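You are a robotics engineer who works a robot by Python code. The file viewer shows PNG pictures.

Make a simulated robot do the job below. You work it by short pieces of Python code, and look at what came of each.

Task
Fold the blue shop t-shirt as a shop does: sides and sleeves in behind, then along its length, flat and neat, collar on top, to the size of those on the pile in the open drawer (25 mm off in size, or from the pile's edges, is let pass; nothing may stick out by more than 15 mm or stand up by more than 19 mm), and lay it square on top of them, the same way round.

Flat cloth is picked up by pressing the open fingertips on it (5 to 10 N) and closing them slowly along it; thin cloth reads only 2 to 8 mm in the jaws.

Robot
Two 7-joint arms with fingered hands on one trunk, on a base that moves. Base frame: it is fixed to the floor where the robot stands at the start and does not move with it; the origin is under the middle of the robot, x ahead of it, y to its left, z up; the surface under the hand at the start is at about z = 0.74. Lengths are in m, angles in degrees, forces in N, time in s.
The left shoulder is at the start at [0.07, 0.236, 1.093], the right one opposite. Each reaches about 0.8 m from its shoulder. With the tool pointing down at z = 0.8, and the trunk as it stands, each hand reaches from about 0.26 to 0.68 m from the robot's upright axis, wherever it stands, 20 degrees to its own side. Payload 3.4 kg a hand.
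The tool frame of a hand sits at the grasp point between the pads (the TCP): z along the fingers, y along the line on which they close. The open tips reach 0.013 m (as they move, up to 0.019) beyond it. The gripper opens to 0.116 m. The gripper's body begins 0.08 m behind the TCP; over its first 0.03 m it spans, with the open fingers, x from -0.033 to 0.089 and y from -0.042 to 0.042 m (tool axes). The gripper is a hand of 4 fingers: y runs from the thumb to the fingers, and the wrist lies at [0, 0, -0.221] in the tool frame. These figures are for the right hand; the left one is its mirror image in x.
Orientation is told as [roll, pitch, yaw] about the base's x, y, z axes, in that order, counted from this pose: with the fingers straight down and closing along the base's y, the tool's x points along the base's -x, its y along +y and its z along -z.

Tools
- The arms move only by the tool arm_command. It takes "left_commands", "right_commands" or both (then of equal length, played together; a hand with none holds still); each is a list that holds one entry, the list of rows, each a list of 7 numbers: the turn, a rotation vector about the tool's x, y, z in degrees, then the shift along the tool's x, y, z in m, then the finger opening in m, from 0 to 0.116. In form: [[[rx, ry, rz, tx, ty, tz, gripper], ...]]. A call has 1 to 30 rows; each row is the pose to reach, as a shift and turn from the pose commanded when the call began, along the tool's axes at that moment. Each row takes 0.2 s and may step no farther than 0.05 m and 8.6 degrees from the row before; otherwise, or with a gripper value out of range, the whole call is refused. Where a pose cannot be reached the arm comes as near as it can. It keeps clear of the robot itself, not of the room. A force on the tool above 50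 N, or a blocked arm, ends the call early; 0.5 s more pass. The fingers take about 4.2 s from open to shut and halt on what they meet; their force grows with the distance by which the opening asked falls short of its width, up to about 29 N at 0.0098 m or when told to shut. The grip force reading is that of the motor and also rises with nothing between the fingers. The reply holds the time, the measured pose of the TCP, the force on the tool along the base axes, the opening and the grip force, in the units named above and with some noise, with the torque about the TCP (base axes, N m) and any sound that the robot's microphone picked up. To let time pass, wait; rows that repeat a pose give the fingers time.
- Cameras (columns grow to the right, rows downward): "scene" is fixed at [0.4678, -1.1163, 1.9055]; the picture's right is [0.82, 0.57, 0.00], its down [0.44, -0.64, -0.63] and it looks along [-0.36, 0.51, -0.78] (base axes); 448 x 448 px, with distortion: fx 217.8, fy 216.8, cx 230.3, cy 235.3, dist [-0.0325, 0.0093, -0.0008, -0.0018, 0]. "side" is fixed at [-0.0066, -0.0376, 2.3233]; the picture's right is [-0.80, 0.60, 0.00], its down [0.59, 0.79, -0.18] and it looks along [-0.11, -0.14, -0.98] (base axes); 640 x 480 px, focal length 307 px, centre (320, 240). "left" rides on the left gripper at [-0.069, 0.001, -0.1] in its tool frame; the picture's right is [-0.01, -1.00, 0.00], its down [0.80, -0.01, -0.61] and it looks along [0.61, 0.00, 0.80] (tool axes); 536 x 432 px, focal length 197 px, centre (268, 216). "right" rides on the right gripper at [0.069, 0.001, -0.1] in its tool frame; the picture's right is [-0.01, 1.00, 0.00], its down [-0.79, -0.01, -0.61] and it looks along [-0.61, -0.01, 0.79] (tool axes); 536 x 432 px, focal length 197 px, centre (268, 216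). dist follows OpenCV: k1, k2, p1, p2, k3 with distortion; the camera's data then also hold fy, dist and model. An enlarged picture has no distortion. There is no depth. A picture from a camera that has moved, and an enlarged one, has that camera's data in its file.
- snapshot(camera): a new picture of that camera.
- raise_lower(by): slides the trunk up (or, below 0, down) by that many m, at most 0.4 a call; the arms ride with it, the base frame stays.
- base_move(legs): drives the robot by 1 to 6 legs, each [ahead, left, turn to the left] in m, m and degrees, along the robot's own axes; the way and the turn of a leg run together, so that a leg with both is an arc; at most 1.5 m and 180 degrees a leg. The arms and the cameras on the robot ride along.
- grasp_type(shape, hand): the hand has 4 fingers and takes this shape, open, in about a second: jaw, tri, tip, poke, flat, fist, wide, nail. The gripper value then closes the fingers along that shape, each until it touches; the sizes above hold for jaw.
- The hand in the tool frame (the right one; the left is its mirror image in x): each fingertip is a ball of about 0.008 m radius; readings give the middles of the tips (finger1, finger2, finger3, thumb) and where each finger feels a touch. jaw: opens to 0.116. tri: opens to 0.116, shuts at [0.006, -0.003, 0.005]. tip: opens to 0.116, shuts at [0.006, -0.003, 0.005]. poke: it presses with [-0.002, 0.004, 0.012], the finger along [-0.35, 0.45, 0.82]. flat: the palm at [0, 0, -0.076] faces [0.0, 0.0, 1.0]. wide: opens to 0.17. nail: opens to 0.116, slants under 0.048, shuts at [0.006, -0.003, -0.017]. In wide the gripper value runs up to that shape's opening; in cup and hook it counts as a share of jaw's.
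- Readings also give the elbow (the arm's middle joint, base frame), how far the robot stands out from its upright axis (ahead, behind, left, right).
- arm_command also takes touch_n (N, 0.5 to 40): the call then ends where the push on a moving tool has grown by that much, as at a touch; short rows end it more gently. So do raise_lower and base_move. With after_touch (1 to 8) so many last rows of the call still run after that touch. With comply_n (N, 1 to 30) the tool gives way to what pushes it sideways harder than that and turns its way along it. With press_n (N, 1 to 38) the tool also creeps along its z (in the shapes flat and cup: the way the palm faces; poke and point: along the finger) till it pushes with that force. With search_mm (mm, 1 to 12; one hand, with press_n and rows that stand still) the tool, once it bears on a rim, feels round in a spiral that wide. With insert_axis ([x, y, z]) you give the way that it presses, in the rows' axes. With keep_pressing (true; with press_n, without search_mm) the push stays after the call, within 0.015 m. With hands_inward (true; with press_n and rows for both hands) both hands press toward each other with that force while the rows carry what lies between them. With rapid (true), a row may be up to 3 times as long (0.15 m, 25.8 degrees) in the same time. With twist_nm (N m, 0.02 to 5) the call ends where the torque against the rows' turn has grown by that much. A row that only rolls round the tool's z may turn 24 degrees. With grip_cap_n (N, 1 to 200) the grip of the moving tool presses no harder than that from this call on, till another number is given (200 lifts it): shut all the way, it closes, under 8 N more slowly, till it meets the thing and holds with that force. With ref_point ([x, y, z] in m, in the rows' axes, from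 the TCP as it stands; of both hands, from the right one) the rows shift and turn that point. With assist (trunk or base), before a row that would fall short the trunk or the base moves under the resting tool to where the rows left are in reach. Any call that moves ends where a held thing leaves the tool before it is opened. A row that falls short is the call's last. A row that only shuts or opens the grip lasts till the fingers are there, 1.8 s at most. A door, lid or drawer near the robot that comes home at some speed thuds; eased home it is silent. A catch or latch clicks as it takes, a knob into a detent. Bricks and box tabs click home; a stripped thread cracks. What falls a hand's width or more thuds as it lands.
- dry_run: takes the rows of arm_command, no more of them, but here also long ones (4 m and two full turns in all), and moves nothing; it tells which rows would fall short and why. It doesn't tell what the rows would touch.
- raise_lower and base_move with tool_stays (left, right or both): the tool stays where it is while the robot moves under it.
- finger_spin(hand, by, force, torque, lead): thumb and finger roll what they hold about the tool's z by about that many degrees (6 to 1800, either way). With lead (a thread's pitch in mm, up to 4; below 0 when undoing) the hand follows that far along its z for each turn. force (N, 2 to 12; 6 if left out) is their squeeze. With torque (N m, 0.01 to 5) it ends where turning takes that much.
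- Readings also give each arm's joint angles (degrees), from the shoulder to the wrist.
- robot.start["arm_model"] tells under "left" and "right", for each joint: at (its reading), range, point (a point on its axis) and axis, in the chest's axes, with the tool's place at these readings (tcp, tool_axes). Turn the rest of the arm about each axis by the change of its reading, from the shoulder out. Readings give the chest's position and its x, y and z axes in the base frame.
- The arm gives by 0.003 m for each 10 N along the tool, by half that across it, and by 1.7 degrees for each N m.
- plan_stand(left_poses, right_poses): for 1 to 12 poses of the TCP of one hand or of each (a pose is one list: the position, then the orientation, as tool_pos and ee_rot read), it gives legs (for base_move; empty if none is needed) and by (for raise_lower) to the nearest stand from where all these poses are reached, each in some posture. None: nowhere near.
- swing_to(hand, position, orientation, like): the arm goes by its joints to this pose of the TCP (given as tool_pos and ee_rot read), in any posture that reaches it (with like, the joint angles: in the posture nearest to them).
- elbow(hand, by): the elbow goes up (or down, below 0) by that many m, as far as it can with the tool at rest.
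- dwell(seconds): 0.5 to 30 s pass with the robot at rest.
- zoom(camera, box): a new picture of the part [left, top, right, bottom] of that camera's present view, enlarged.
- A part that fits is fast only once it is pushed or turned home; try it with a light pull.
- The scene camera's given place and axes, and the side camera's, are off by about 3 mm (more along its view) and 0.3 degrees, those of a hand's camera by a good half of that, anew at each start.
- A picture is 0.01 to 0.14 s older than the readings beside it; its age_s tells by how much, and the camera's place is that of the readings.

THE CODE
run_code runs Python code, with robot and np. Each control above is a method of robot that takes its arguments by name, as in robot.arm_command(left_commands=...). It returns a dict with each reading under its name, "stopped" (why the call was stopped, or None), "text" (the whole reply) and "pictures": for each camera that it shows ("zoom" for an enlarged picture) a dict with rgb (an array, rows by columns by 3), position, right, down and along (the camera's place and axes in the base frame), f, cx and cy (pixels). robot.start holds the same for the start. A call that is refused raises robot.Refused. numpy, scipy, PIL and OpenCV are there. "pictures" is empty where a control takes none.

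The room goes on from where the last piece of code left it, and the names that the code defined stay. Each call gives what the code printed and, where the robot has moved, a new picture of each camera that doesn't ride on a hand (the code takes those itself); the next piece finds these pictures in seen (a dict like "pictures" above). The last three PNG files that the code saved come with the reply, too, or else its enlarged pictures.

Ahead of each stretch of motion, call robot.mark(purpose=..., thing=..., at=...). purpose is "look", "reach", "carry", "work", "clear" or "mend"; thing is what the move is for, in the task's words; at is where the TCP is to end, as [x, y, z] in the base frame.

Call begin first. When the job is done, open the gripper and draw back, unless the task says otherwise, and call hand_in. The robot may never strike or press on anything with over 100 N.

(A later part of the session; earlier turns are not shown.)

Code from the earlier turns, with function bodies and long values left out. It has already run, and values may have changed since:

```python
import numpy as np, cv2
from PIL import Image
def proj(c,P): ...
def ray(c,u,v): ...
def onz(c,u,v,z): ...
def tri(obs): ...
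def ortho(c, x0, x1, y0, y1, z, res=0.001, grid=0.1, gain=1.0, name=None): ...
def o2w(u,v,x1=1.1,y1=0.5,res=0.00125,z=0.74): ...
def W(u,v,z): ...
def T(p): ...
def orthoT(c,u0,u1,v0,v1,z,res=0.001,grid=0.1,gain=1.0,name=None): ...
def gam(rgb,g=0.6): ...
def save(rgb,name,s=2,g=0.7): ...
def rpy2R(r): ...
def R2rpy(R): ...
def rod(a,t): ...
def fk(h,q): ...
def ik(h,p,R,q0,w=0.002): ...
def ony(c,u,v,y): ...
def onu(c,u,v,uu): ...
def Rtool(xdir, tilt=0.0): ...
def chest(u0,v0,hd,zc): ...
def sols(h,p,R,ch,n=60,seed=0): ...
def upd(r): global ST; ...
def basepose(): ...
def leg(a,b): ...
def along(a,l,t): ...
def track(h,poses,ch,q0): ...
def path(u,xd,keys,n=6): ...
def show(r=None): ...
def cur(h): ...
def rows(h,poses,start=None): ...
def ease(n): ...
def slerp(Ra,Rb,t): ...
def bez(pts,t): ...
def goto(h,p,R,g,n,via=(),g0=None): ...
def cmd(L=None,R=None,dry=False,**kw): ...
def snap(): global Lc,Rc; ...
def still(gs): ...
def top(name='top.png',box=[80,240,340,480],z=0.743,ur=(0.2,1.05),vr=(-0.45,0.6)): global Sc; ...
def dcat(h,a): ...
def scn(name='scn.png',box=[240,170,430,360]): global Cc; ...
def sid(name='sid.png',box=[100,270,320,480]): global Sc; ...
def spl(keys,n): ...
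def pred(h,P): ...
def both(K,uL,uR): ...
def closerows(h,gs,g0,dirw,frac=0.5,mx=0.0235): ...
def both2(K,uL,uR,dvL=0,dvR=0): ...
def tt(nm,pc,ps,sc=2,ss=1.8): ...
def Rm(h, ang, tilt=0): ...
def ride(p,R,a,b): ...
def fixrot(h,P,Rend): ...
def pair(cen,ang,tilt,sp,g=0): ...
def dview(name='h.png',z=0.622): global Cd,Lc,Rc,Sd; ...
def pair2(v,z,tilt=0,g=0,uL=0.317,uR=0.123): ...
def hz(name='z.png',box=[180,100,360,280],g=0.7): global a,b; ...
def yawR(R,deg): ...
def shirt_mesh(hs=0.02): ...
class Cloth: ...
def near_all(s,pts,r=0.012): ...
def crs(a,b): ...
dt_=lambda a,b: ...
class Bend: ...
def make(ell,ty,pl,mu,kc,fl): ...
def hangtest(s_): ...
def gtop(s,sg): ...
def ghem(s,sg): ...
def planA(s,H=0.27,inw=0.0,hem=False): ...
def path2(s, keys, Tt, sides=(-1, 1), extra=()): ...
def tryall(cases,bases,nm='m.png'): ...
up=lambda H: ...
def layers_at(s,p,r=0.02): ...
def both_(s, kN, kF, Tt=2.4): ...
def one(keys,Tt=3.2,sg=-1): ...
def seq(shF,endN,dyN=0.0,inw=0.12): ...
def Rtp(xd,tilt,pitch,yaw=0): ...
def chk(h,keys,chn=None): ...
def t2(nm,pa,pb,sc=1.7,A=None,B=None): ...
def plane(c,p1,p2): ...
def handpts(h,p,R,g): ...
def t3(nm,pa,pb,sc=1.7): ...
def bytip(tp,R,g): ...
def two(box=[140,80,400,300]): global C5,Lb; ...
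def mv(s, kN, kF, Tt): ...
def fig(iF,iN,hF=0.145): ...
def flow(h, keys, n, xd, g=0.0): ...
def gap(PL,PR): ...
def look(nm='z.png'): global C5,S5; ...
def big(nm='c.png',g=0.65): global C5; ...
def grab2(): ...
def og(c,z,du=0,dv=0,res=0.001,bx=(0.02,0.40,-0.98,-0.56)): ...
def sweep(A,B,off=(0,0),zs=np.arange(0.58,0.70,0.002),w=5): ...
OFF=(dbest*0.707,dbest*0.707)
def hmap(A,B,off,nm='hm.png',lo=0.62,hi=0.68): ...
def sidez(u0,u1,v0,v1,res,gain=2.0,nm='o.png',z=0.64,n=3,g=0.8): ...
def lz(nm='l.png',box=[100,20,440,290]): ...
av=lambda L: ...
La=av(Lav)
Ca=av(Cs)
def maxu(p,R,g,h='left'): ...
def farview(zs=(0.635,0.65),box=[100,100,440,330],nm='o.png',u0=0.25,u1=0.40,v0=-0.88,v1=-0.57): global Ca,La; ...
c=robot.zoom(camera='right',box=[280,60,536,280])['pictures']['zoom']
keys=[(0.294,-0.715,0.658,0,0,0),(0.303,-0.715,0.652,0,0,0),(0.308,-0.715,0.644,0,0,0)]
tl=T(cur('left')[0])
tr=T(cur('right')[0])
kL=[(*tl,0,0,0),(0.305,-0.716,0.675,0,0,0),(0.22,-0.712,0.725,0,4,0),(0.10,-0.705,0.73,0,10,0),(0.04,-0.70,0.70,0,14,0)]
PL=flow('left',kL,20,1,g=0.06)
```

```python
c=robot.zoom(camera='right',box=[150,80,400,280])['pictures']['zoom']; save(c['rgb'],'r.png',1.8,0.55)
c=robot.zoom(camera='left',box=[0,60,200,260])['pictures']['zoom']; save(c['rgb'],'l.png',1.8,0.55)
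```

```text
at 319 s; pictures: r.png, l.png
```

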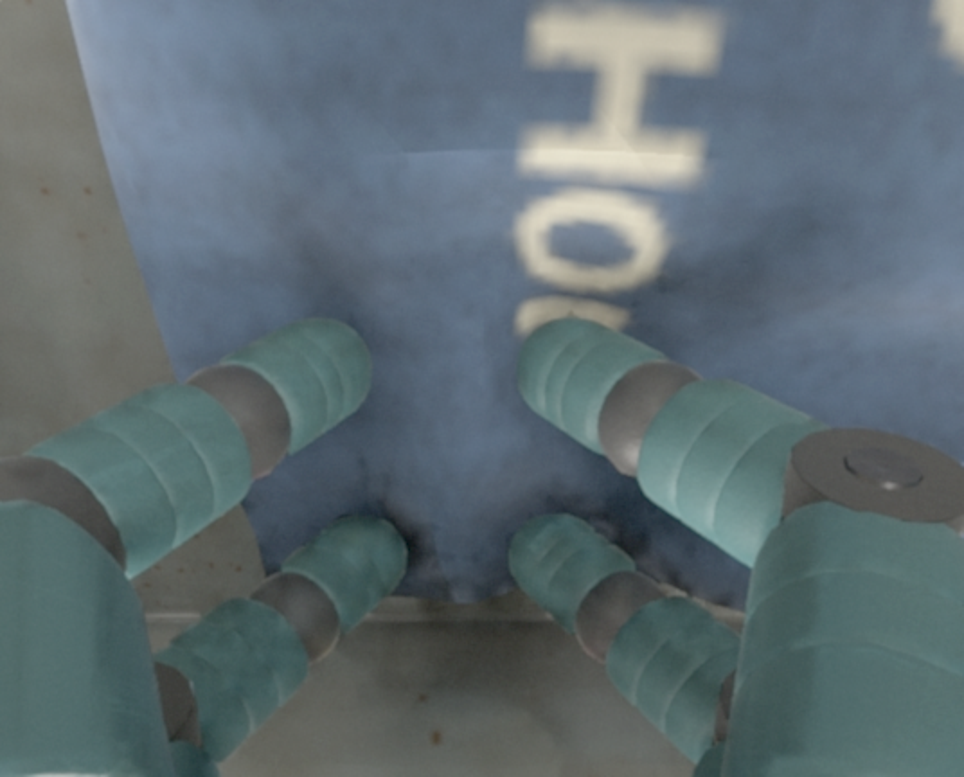

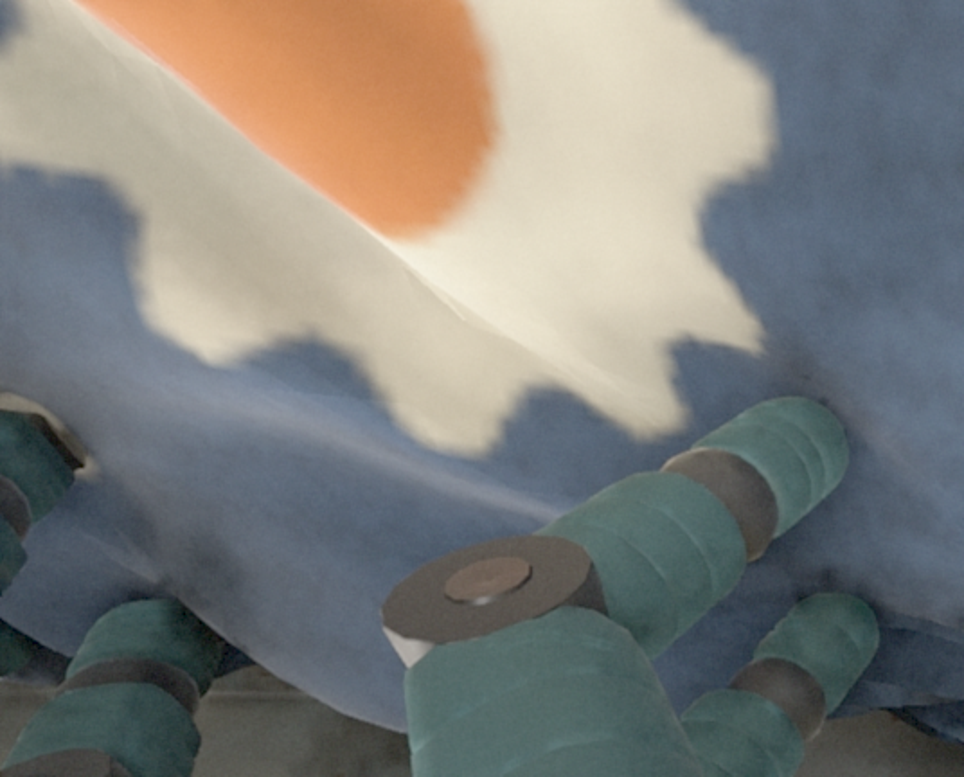

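```python
robot.mark(purpose='mend',thing='blue shop t-shirt',at=list(W(0.04,-0.70,0.70)))
kR=[(*tr,0,0,0),(0.309,-0.897,0.668,0,0,0),(0.305,-0.88,0.695,0,0,0),(0.296,-0.835,0.70,0,0,0),(0.292,-0.815,0.69,0,0,0)]
PR=flow('right',kR,20,-1,g=0.05)
PR=[(p,R,0.024+(0.05-0.024)*min(1,(i+1)/12)) for i,(p,R,g) in enumerate(PR)]
print(min(gap(PL,PR)),gap(PL,PR))
print(cmd(PL,PR,dry=True)['text'][:200])
r=cmd(PL,PR); show()
dview(z=0.635); big(); L4=lz('l.png',box=[60,20,480,340])
```

```text
0.075 [0.08, 0.08, 0.079, 0.079, 0.079, 0.079, 0.08, 0.077, 0.075, 0.075, 0.08, 0.08, 0.082, 0.089, 0.095, 0.102, 0.105, 0.108, 0.11, 0.111]
every row is in reach
left fingertips at the last pose, as now bent (base frame): [[-0.248, -0.696, 0.698], [-0.214, -0.709, 0.688], [-0.186, -0.638, 0.689], [-0.22, -0.625, 0.698]]
right fingertips a
t 323.3 stopped None base [-0.205 -0.777  2.2  ] chest z 1.0519 out [0.54, 0.26, 0.43, 0.36]
left T [ 0.0404 -0.7005  0.6977] rot [-0.1, -14.3, 159.1] F [0.2 0.3 0.1] w 0.0604 gf 0.0 elb [ 0.047 -0.399  0.912] q [ 54.  34. -86. 125.  71. -94.  -3.]
right T [ 0.2918 -0.8148  0.6893] rot [-0.3, 0.2, -21.3] F [ 0.2 -1.1  0.7] w 0.0495 gf 0.0 elb [ 0.146 -1.053  1.036] q [  89.   17. -114.   80.  -86.   66.  155.]
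at 323 s; pictures: scene, side, h.png, c.png, l.png
```

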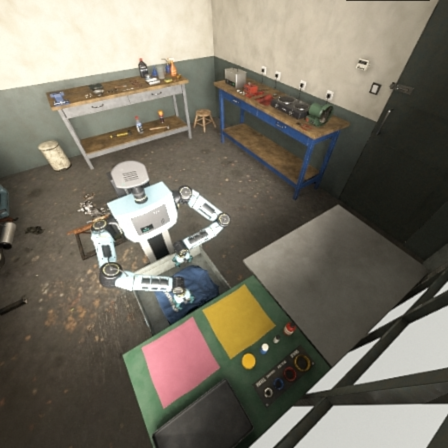

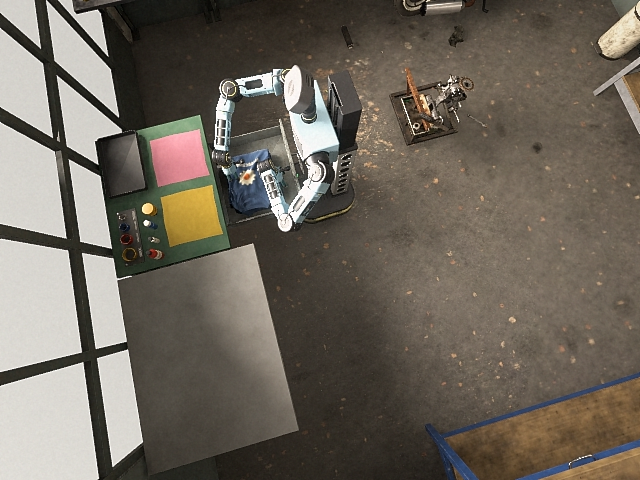

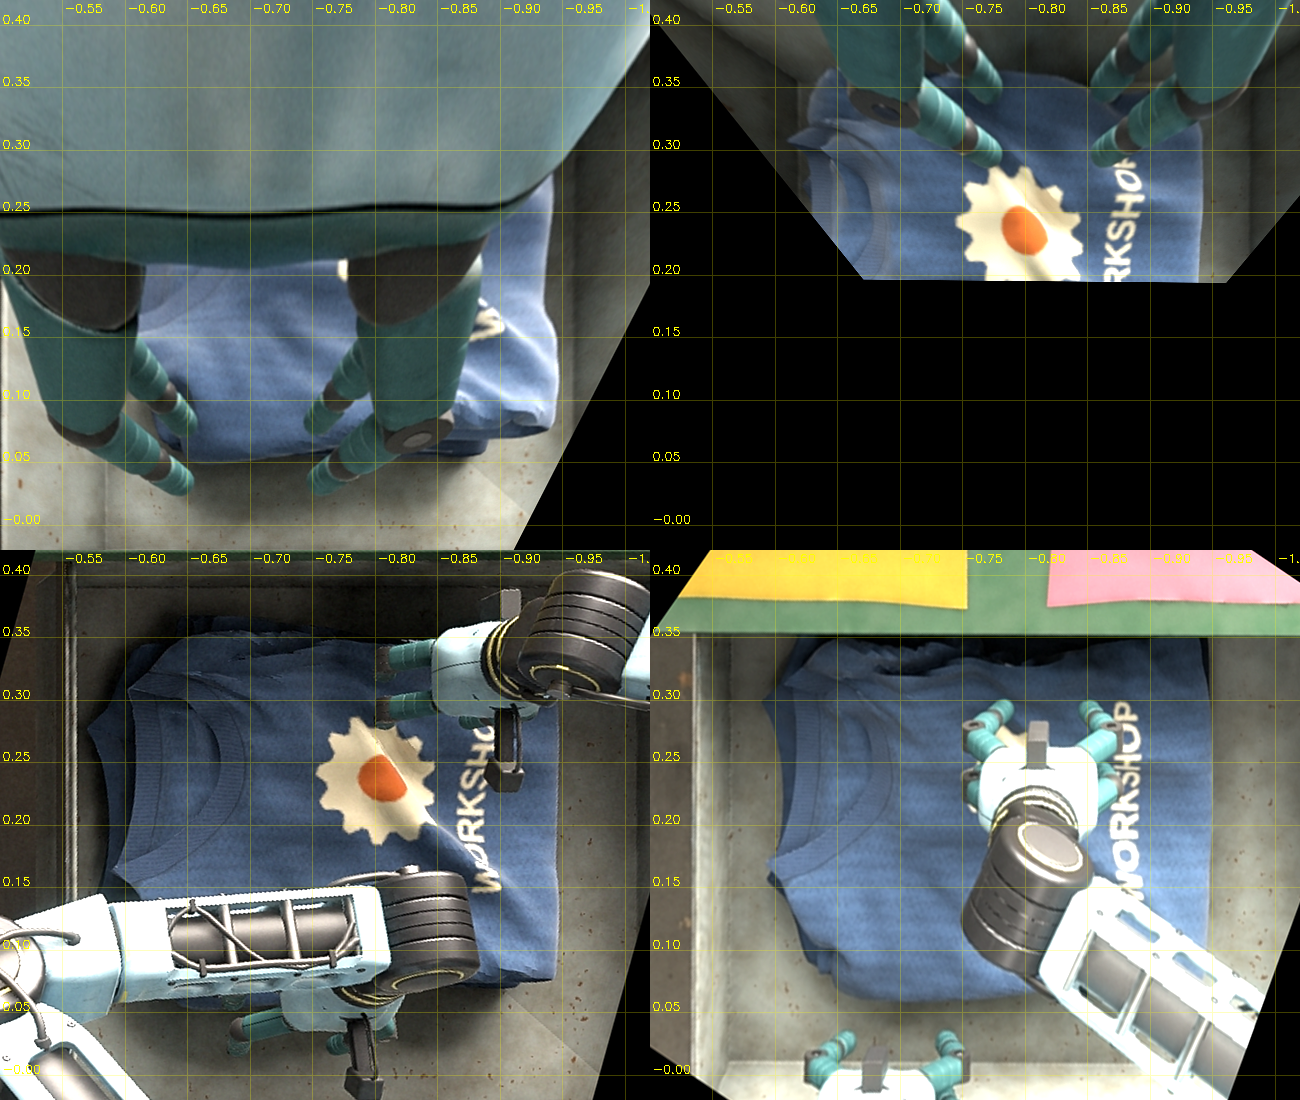

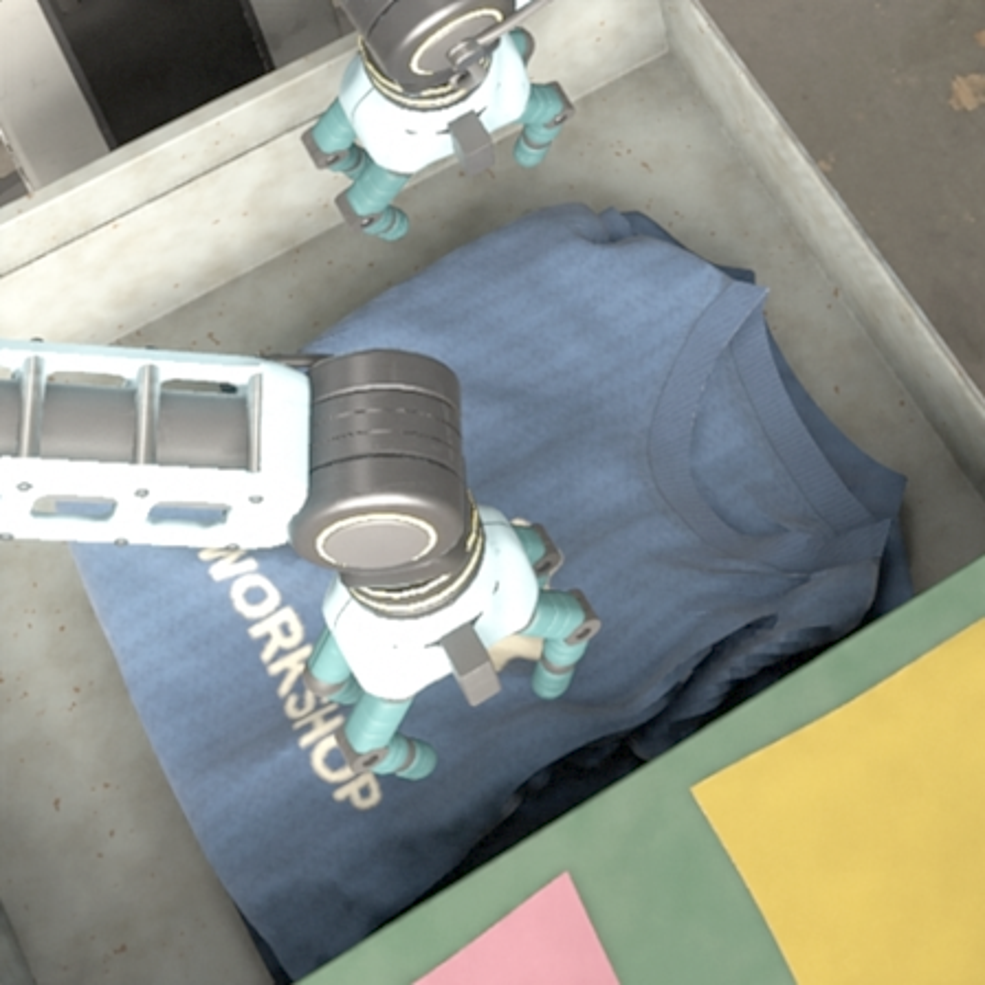

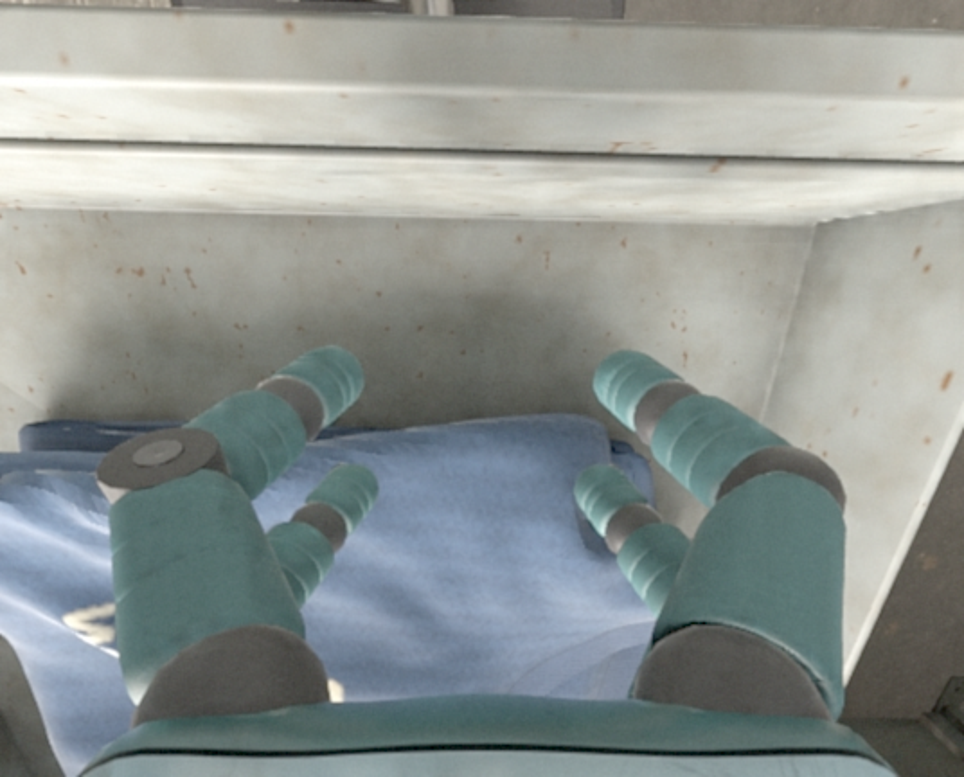

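```python
Cg,Sg=grab2(); H_,q_=hmap(Cg,Sg,OFF)
L5=av([robot.zoom(camera='left',box=[90,140,410,280])['pictures']['zoom'] for _ in range(3)])
P_=proj(seen['scene'],W(0.08,-0.70,0.63)); a_,b_=int(P_[0]),int(P_[1])
C5=av([robot.zoom(camera='scene',box=[a_-24,b_-24,a_+24,b_+24])['pictures']['zoom'] for _ in range(4)])
ims=[np.hstack([orthoT(dict(c,rgb=(255*(c['rgb']/255)**0.7).astype(np.uint8)),0.025,0.135,-0.88,-0.57,z,res=0.0004,grid=0.025,gain=1.0) for c in (L5,C5)]) for z in (0.615,0.625,0.635,0.645)]
Image.fromarray(np.vstack(ims)).save('o.png')
sidez(0.22,0.40,-0.98,-0.56,0.0003,nm='s.png',gain=1.8,z=0.635)
```

```text
at 323 s; pictures: hm.png, o.png, s.png
```

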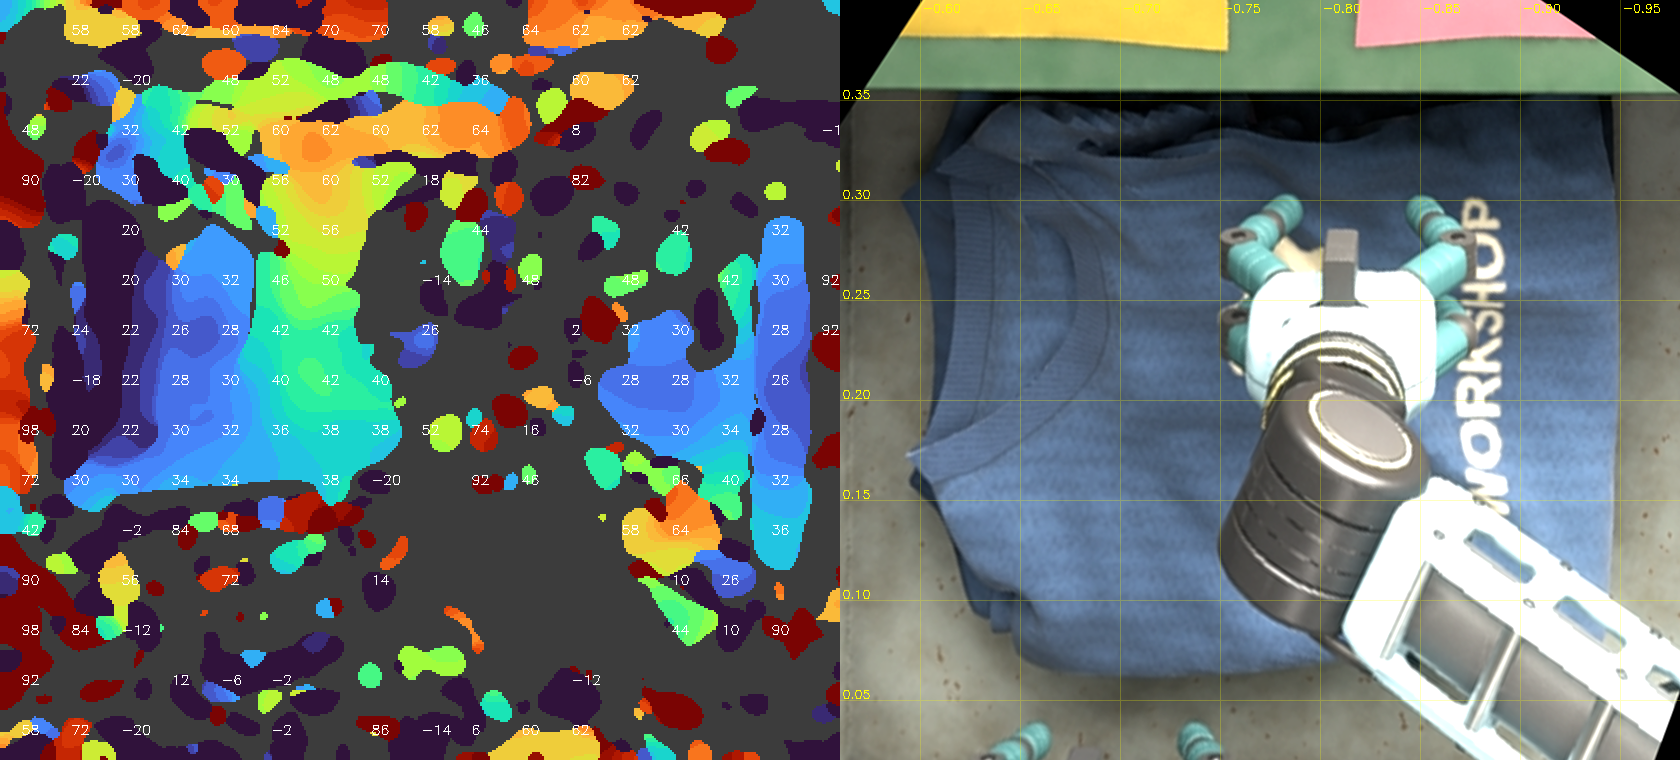

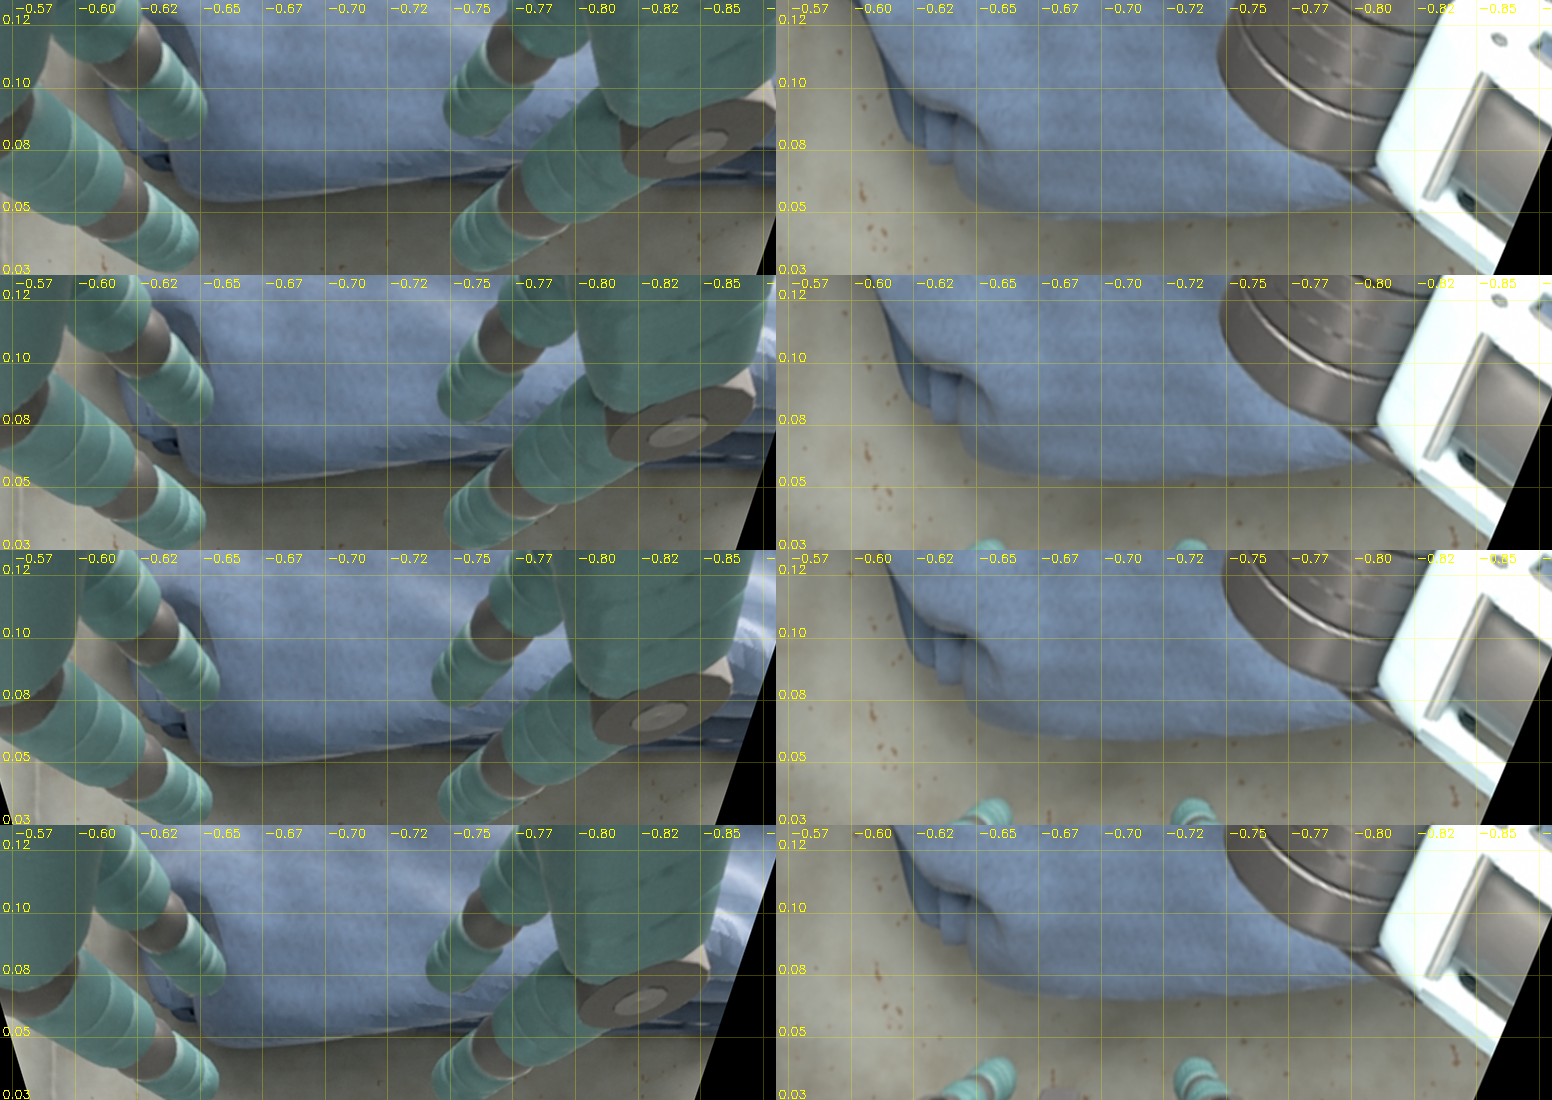

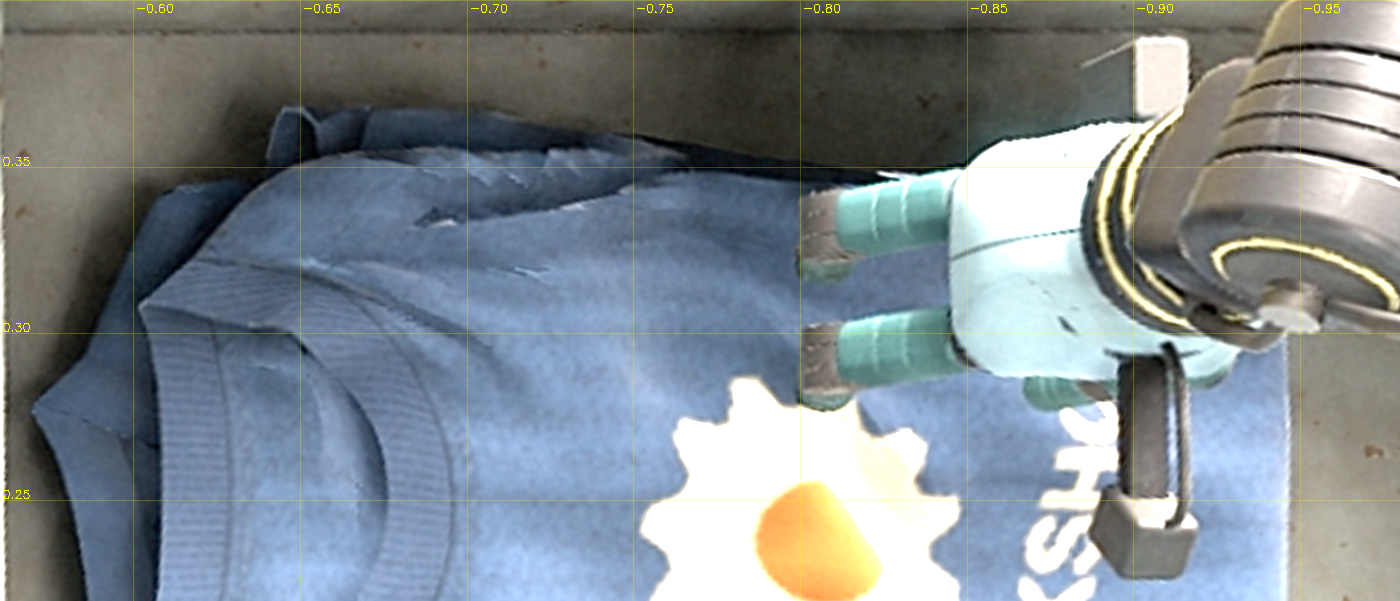

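```python
robot.mark(purpose='mend',thing='blue shop t-shirt',at=list(W(0.049,-0.706,0.638)))
tl=T(cur('left')[0]); tr=T(cur('right')[0])
kL=[(*tl,0,14,0),(0.024,-0.704,0.668,0,14,0),(0.022,-0.706,0.641,0,14,0),(0.035,-0.706,0.638,0,14,0),(0.049,-0.706,0.639,0,14,0)]
PL=flow('left',kL,16,1,g=0.06)
kR=[(*tr,0,0,0),(0.292,-0.815,0.679,0,0,0),(0.292,-0.815,0.668,0,0,0),(0.299,-0.818,0.655,0,0,0),(0.304,-0.820,0.644,0,0,0)]
PR=flow('right',kR,16,-1,g=0.05)
print(cmd(PL,PR,dry=True)['text'][:100])
r=cmd(PL,PR); show()
r=upd(robot.arm_command(right_commands=still([0.05]*5),press_n=9)); show()
dview(z=0.635); big(); L4=lz('l.png',box=[100,100,440,330])
```

```text
every row is in reach
left fingertips at the last pose, as now bent (base frame): [[-0.242, -0.704, 
t 327.2 stopped None base [-0.205 -0.777  2.2  ] chest z 1.0523 out [0.56, 0.26, 0.41, 0.36]
left T [ 0.0488 -0.7057  0.6393] rot [0.2, -13.9, 158.6] F [-1.   0.3  0.3] w 0.0604 gf 0.0 elb [ 0.043 -0.409  0.897] q [ 51.  32. -91. 116.  65. -87.  -8.]
right T [ 0.304  -0.8196  0.6456] rot [0.2, 0.0, -21.2] F [-1.6 -0.5  4.2] w 0.0502 gf 0.0 elb [ 0.145 -1.04   1.009] q [  83.   14. -116.   72.  -88.   62.  150.]
t 328.7 stopped None base [-0.205 -0.777  2.2  ] chest z 1.0523 out [0.56, 0.26, 0.41, 0.35]
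left T [ 0.0487 -0.7056  0.6393] rot [0.2, -13.9, 158.6] F [-0.4  0.3  0.6] w 0.0604 gf 0.0 elb [ 0.043 -0.409  0.897] q [ 51.  32. -91. 116.  65. -87.  -8.]
right T [ 0.3039 -0.8196  0.6434] rot [0.3, -0.1, -21.1] F [-1.9  0.4  7.1] w 0.0502 gf 0.1 elb [ 0.145 -1.04   1.007] q [  83.   14. -116.   71.  -88.   62.  150.]
at 329 s; pictures: scene, side, h.png, c.png, l.png
```

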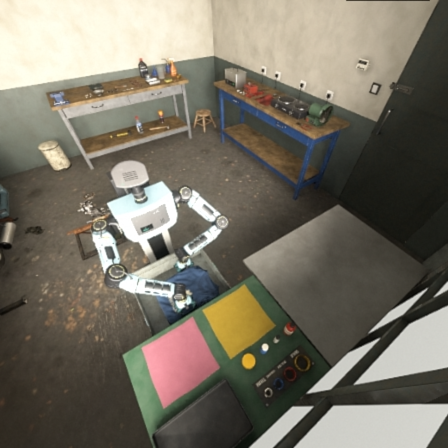

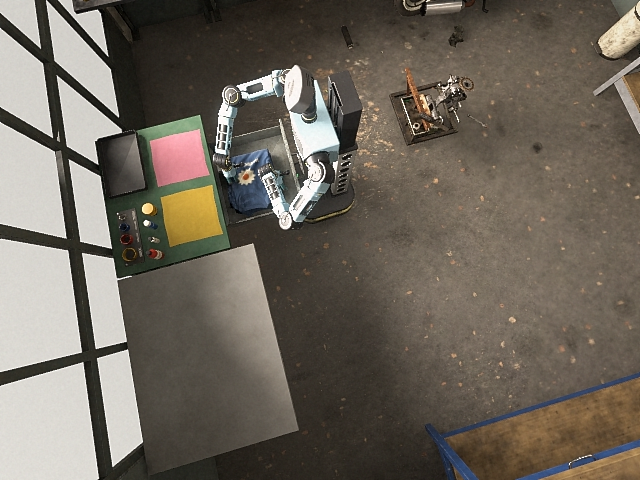

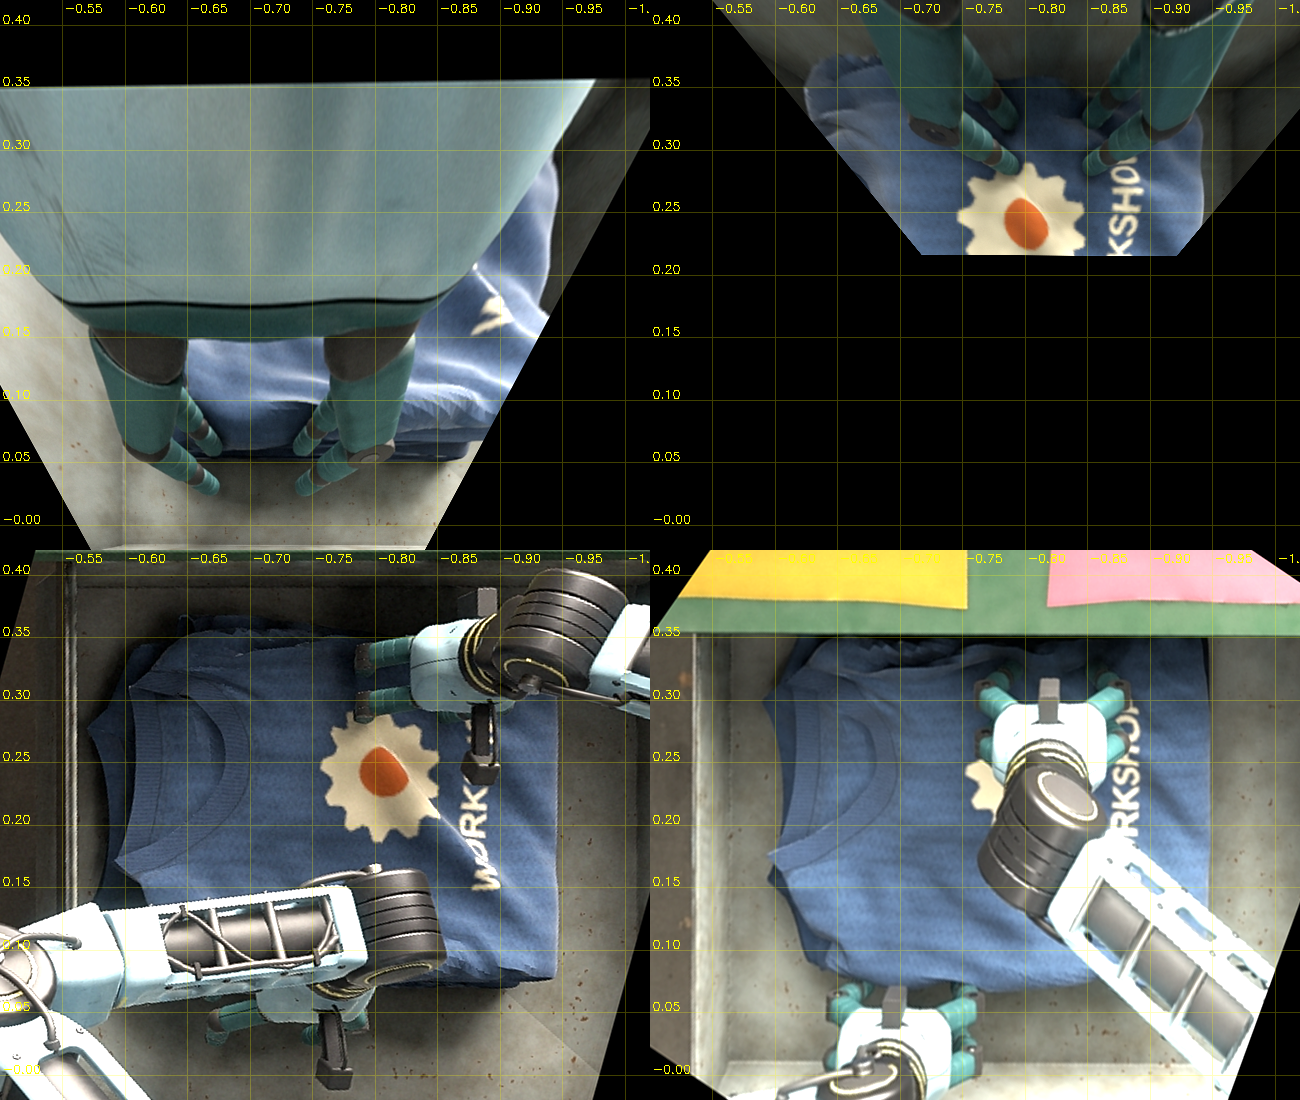

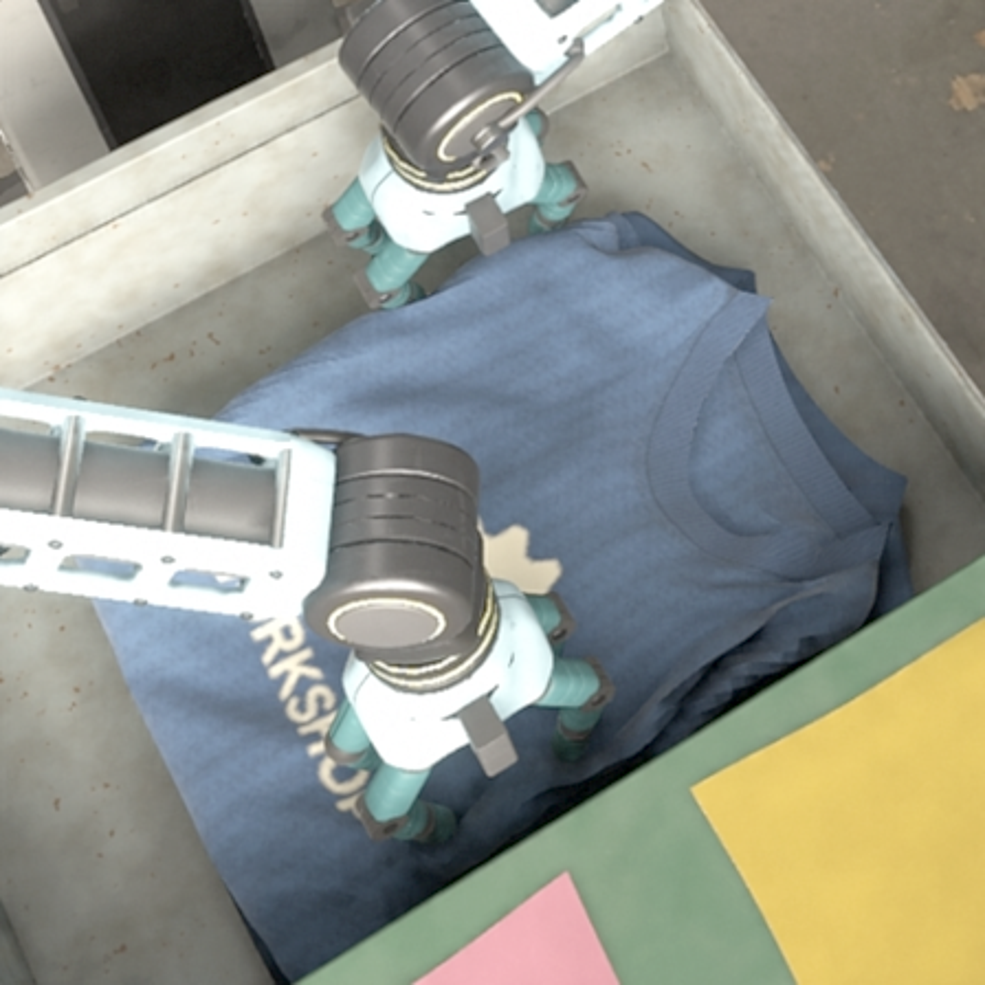

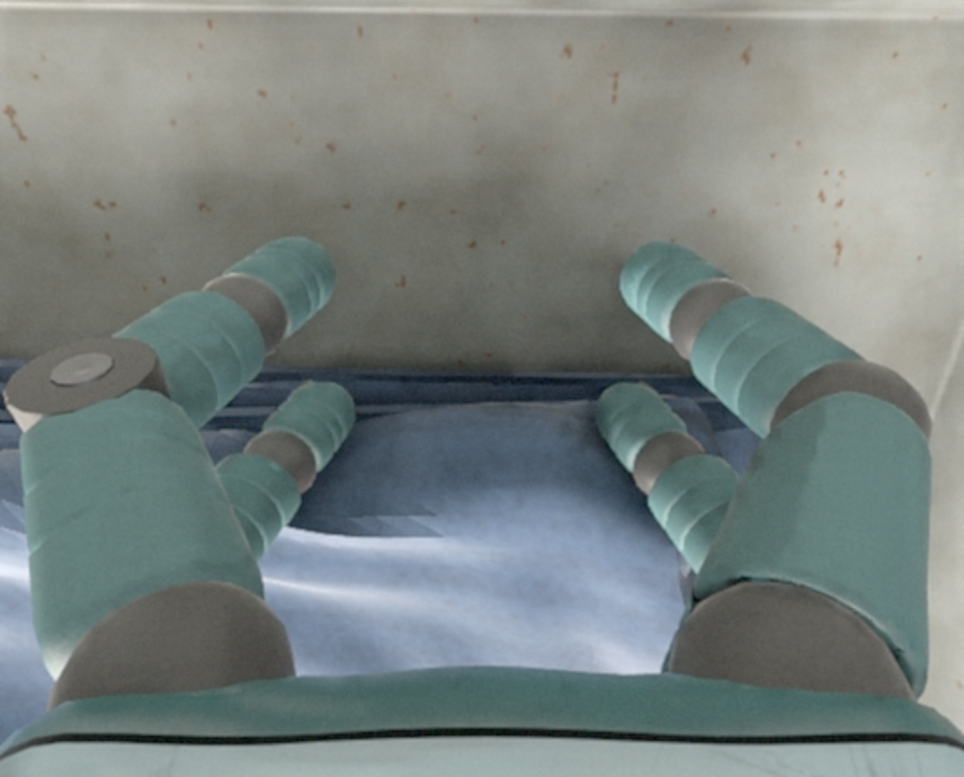

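```python
robot.mark(purpose='mend',thing='blue shop t-shirt',at=list(W(0.295,-0.712,0.69)))
r=upd(robot.arm_command(right_commands=still([0.05]*12),press_n=16)); show()
tr=T(cur('right')[0])
kR=[(*tr,0,0,0),(0.304,-0.82,0.672,0,0,0),(0.30,-0.79,0.70,0,0,0),(0.296,-0.73,0.70,0,0,0),(0.295,-0.712,0.69,0,0,0)]
PR=flow('right',kR,13,-1,g=0.05)
print(min(gap([cur('left')]*len(PR),PR)))
chk('right',[(p,R) for p,R,g in PR[4::4]]+[(W(0.31,-0.712,0.644),Rtp(-1,0,0))])
r=cmd(None,PR); show()
dview(z=0.635); Cg,Sg=grab2(); H_,q_=hmap(Cg,Sg,OFF)
c=robot.zoom(camera='right',box=[60,60,480,330])['pictures']['zoom']; save(c['rgb'],'r.png',1.8,0.55)
```

```text
t 331.8 stopped None base [-0.205 -0.777  2.2  ] chest z 1.0524 out [0.56, 0.26, 0.41, 0.35]
left T [ 0.0485 -0.7057  0.6394] rot [0.2, -13.8, 158.6] F [-0.2  0.3  0.1] w 0.0604 gf 0.1 elb [ 0.043 -0.409  0.897] q [ 51.  32. -91. 116.  65. -87.  -8.]
right T [ 0.3047 -0.819   0.6419] rot [0.5, -0.3, -21.2] F [-2.7 -1.  15.7] w 0.0495 gf 0.1 elb [ 0.144 -1.04   1.005] q [  83.   14. -116.   71.  -88.   61.  150.]
0.076
right [ 0.303 -0.813  0.687] err 0.0000 [  87.   15. -114.   75.  -86.   66.  151.] [ 0.14 -1.04  1.03]
right [ 0.296 -0.731  0.7  ] err 0.0000 [  86.    1. -111.   63.  -83.   69.  154.] [ 0.14 -0.97  1.02]
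right [ 0.295 -0.712  0.69 ] err 0.0000 [  84.   -4. -111.   57.  -83.   69.  153.] [ 0.14 -0.95  1.02]
right [ 0.31  -0.712  0.644] err 0.0000 [  76.  -10. -112.   41.  -84.   67.  145.] [ 0.12 -0.92  0.98]
t 336.3 stopped None base [-0.205 -0.777  2.2  ] chest z 1.0523 out [0.55, 0.26, 0.41, 0.29]
left T [ 0.0491 -0.7054  0.6392] rot [0.2, -13.9, 158.6] F [-0.3  0.2  0.3] w 0.0601 gf 0.1 elb [ 0.043 -0.409  0.897] q [ 51.  32. -91. 116.  65. -87.  -8.]
right T [ 0.2953 -0.7133  0.6829] rot [-0.4, 0.3, -21.7] F [ 0.8 -0.8  0.8] w 0.0502 gf 0.1 elb [ 0.142 -0.955  1.011] q [  83.   -4. -111.   58.  -84.   70.  154.]
at 337 s; pictures: scene, side, h.png, hm.png, r.png
```

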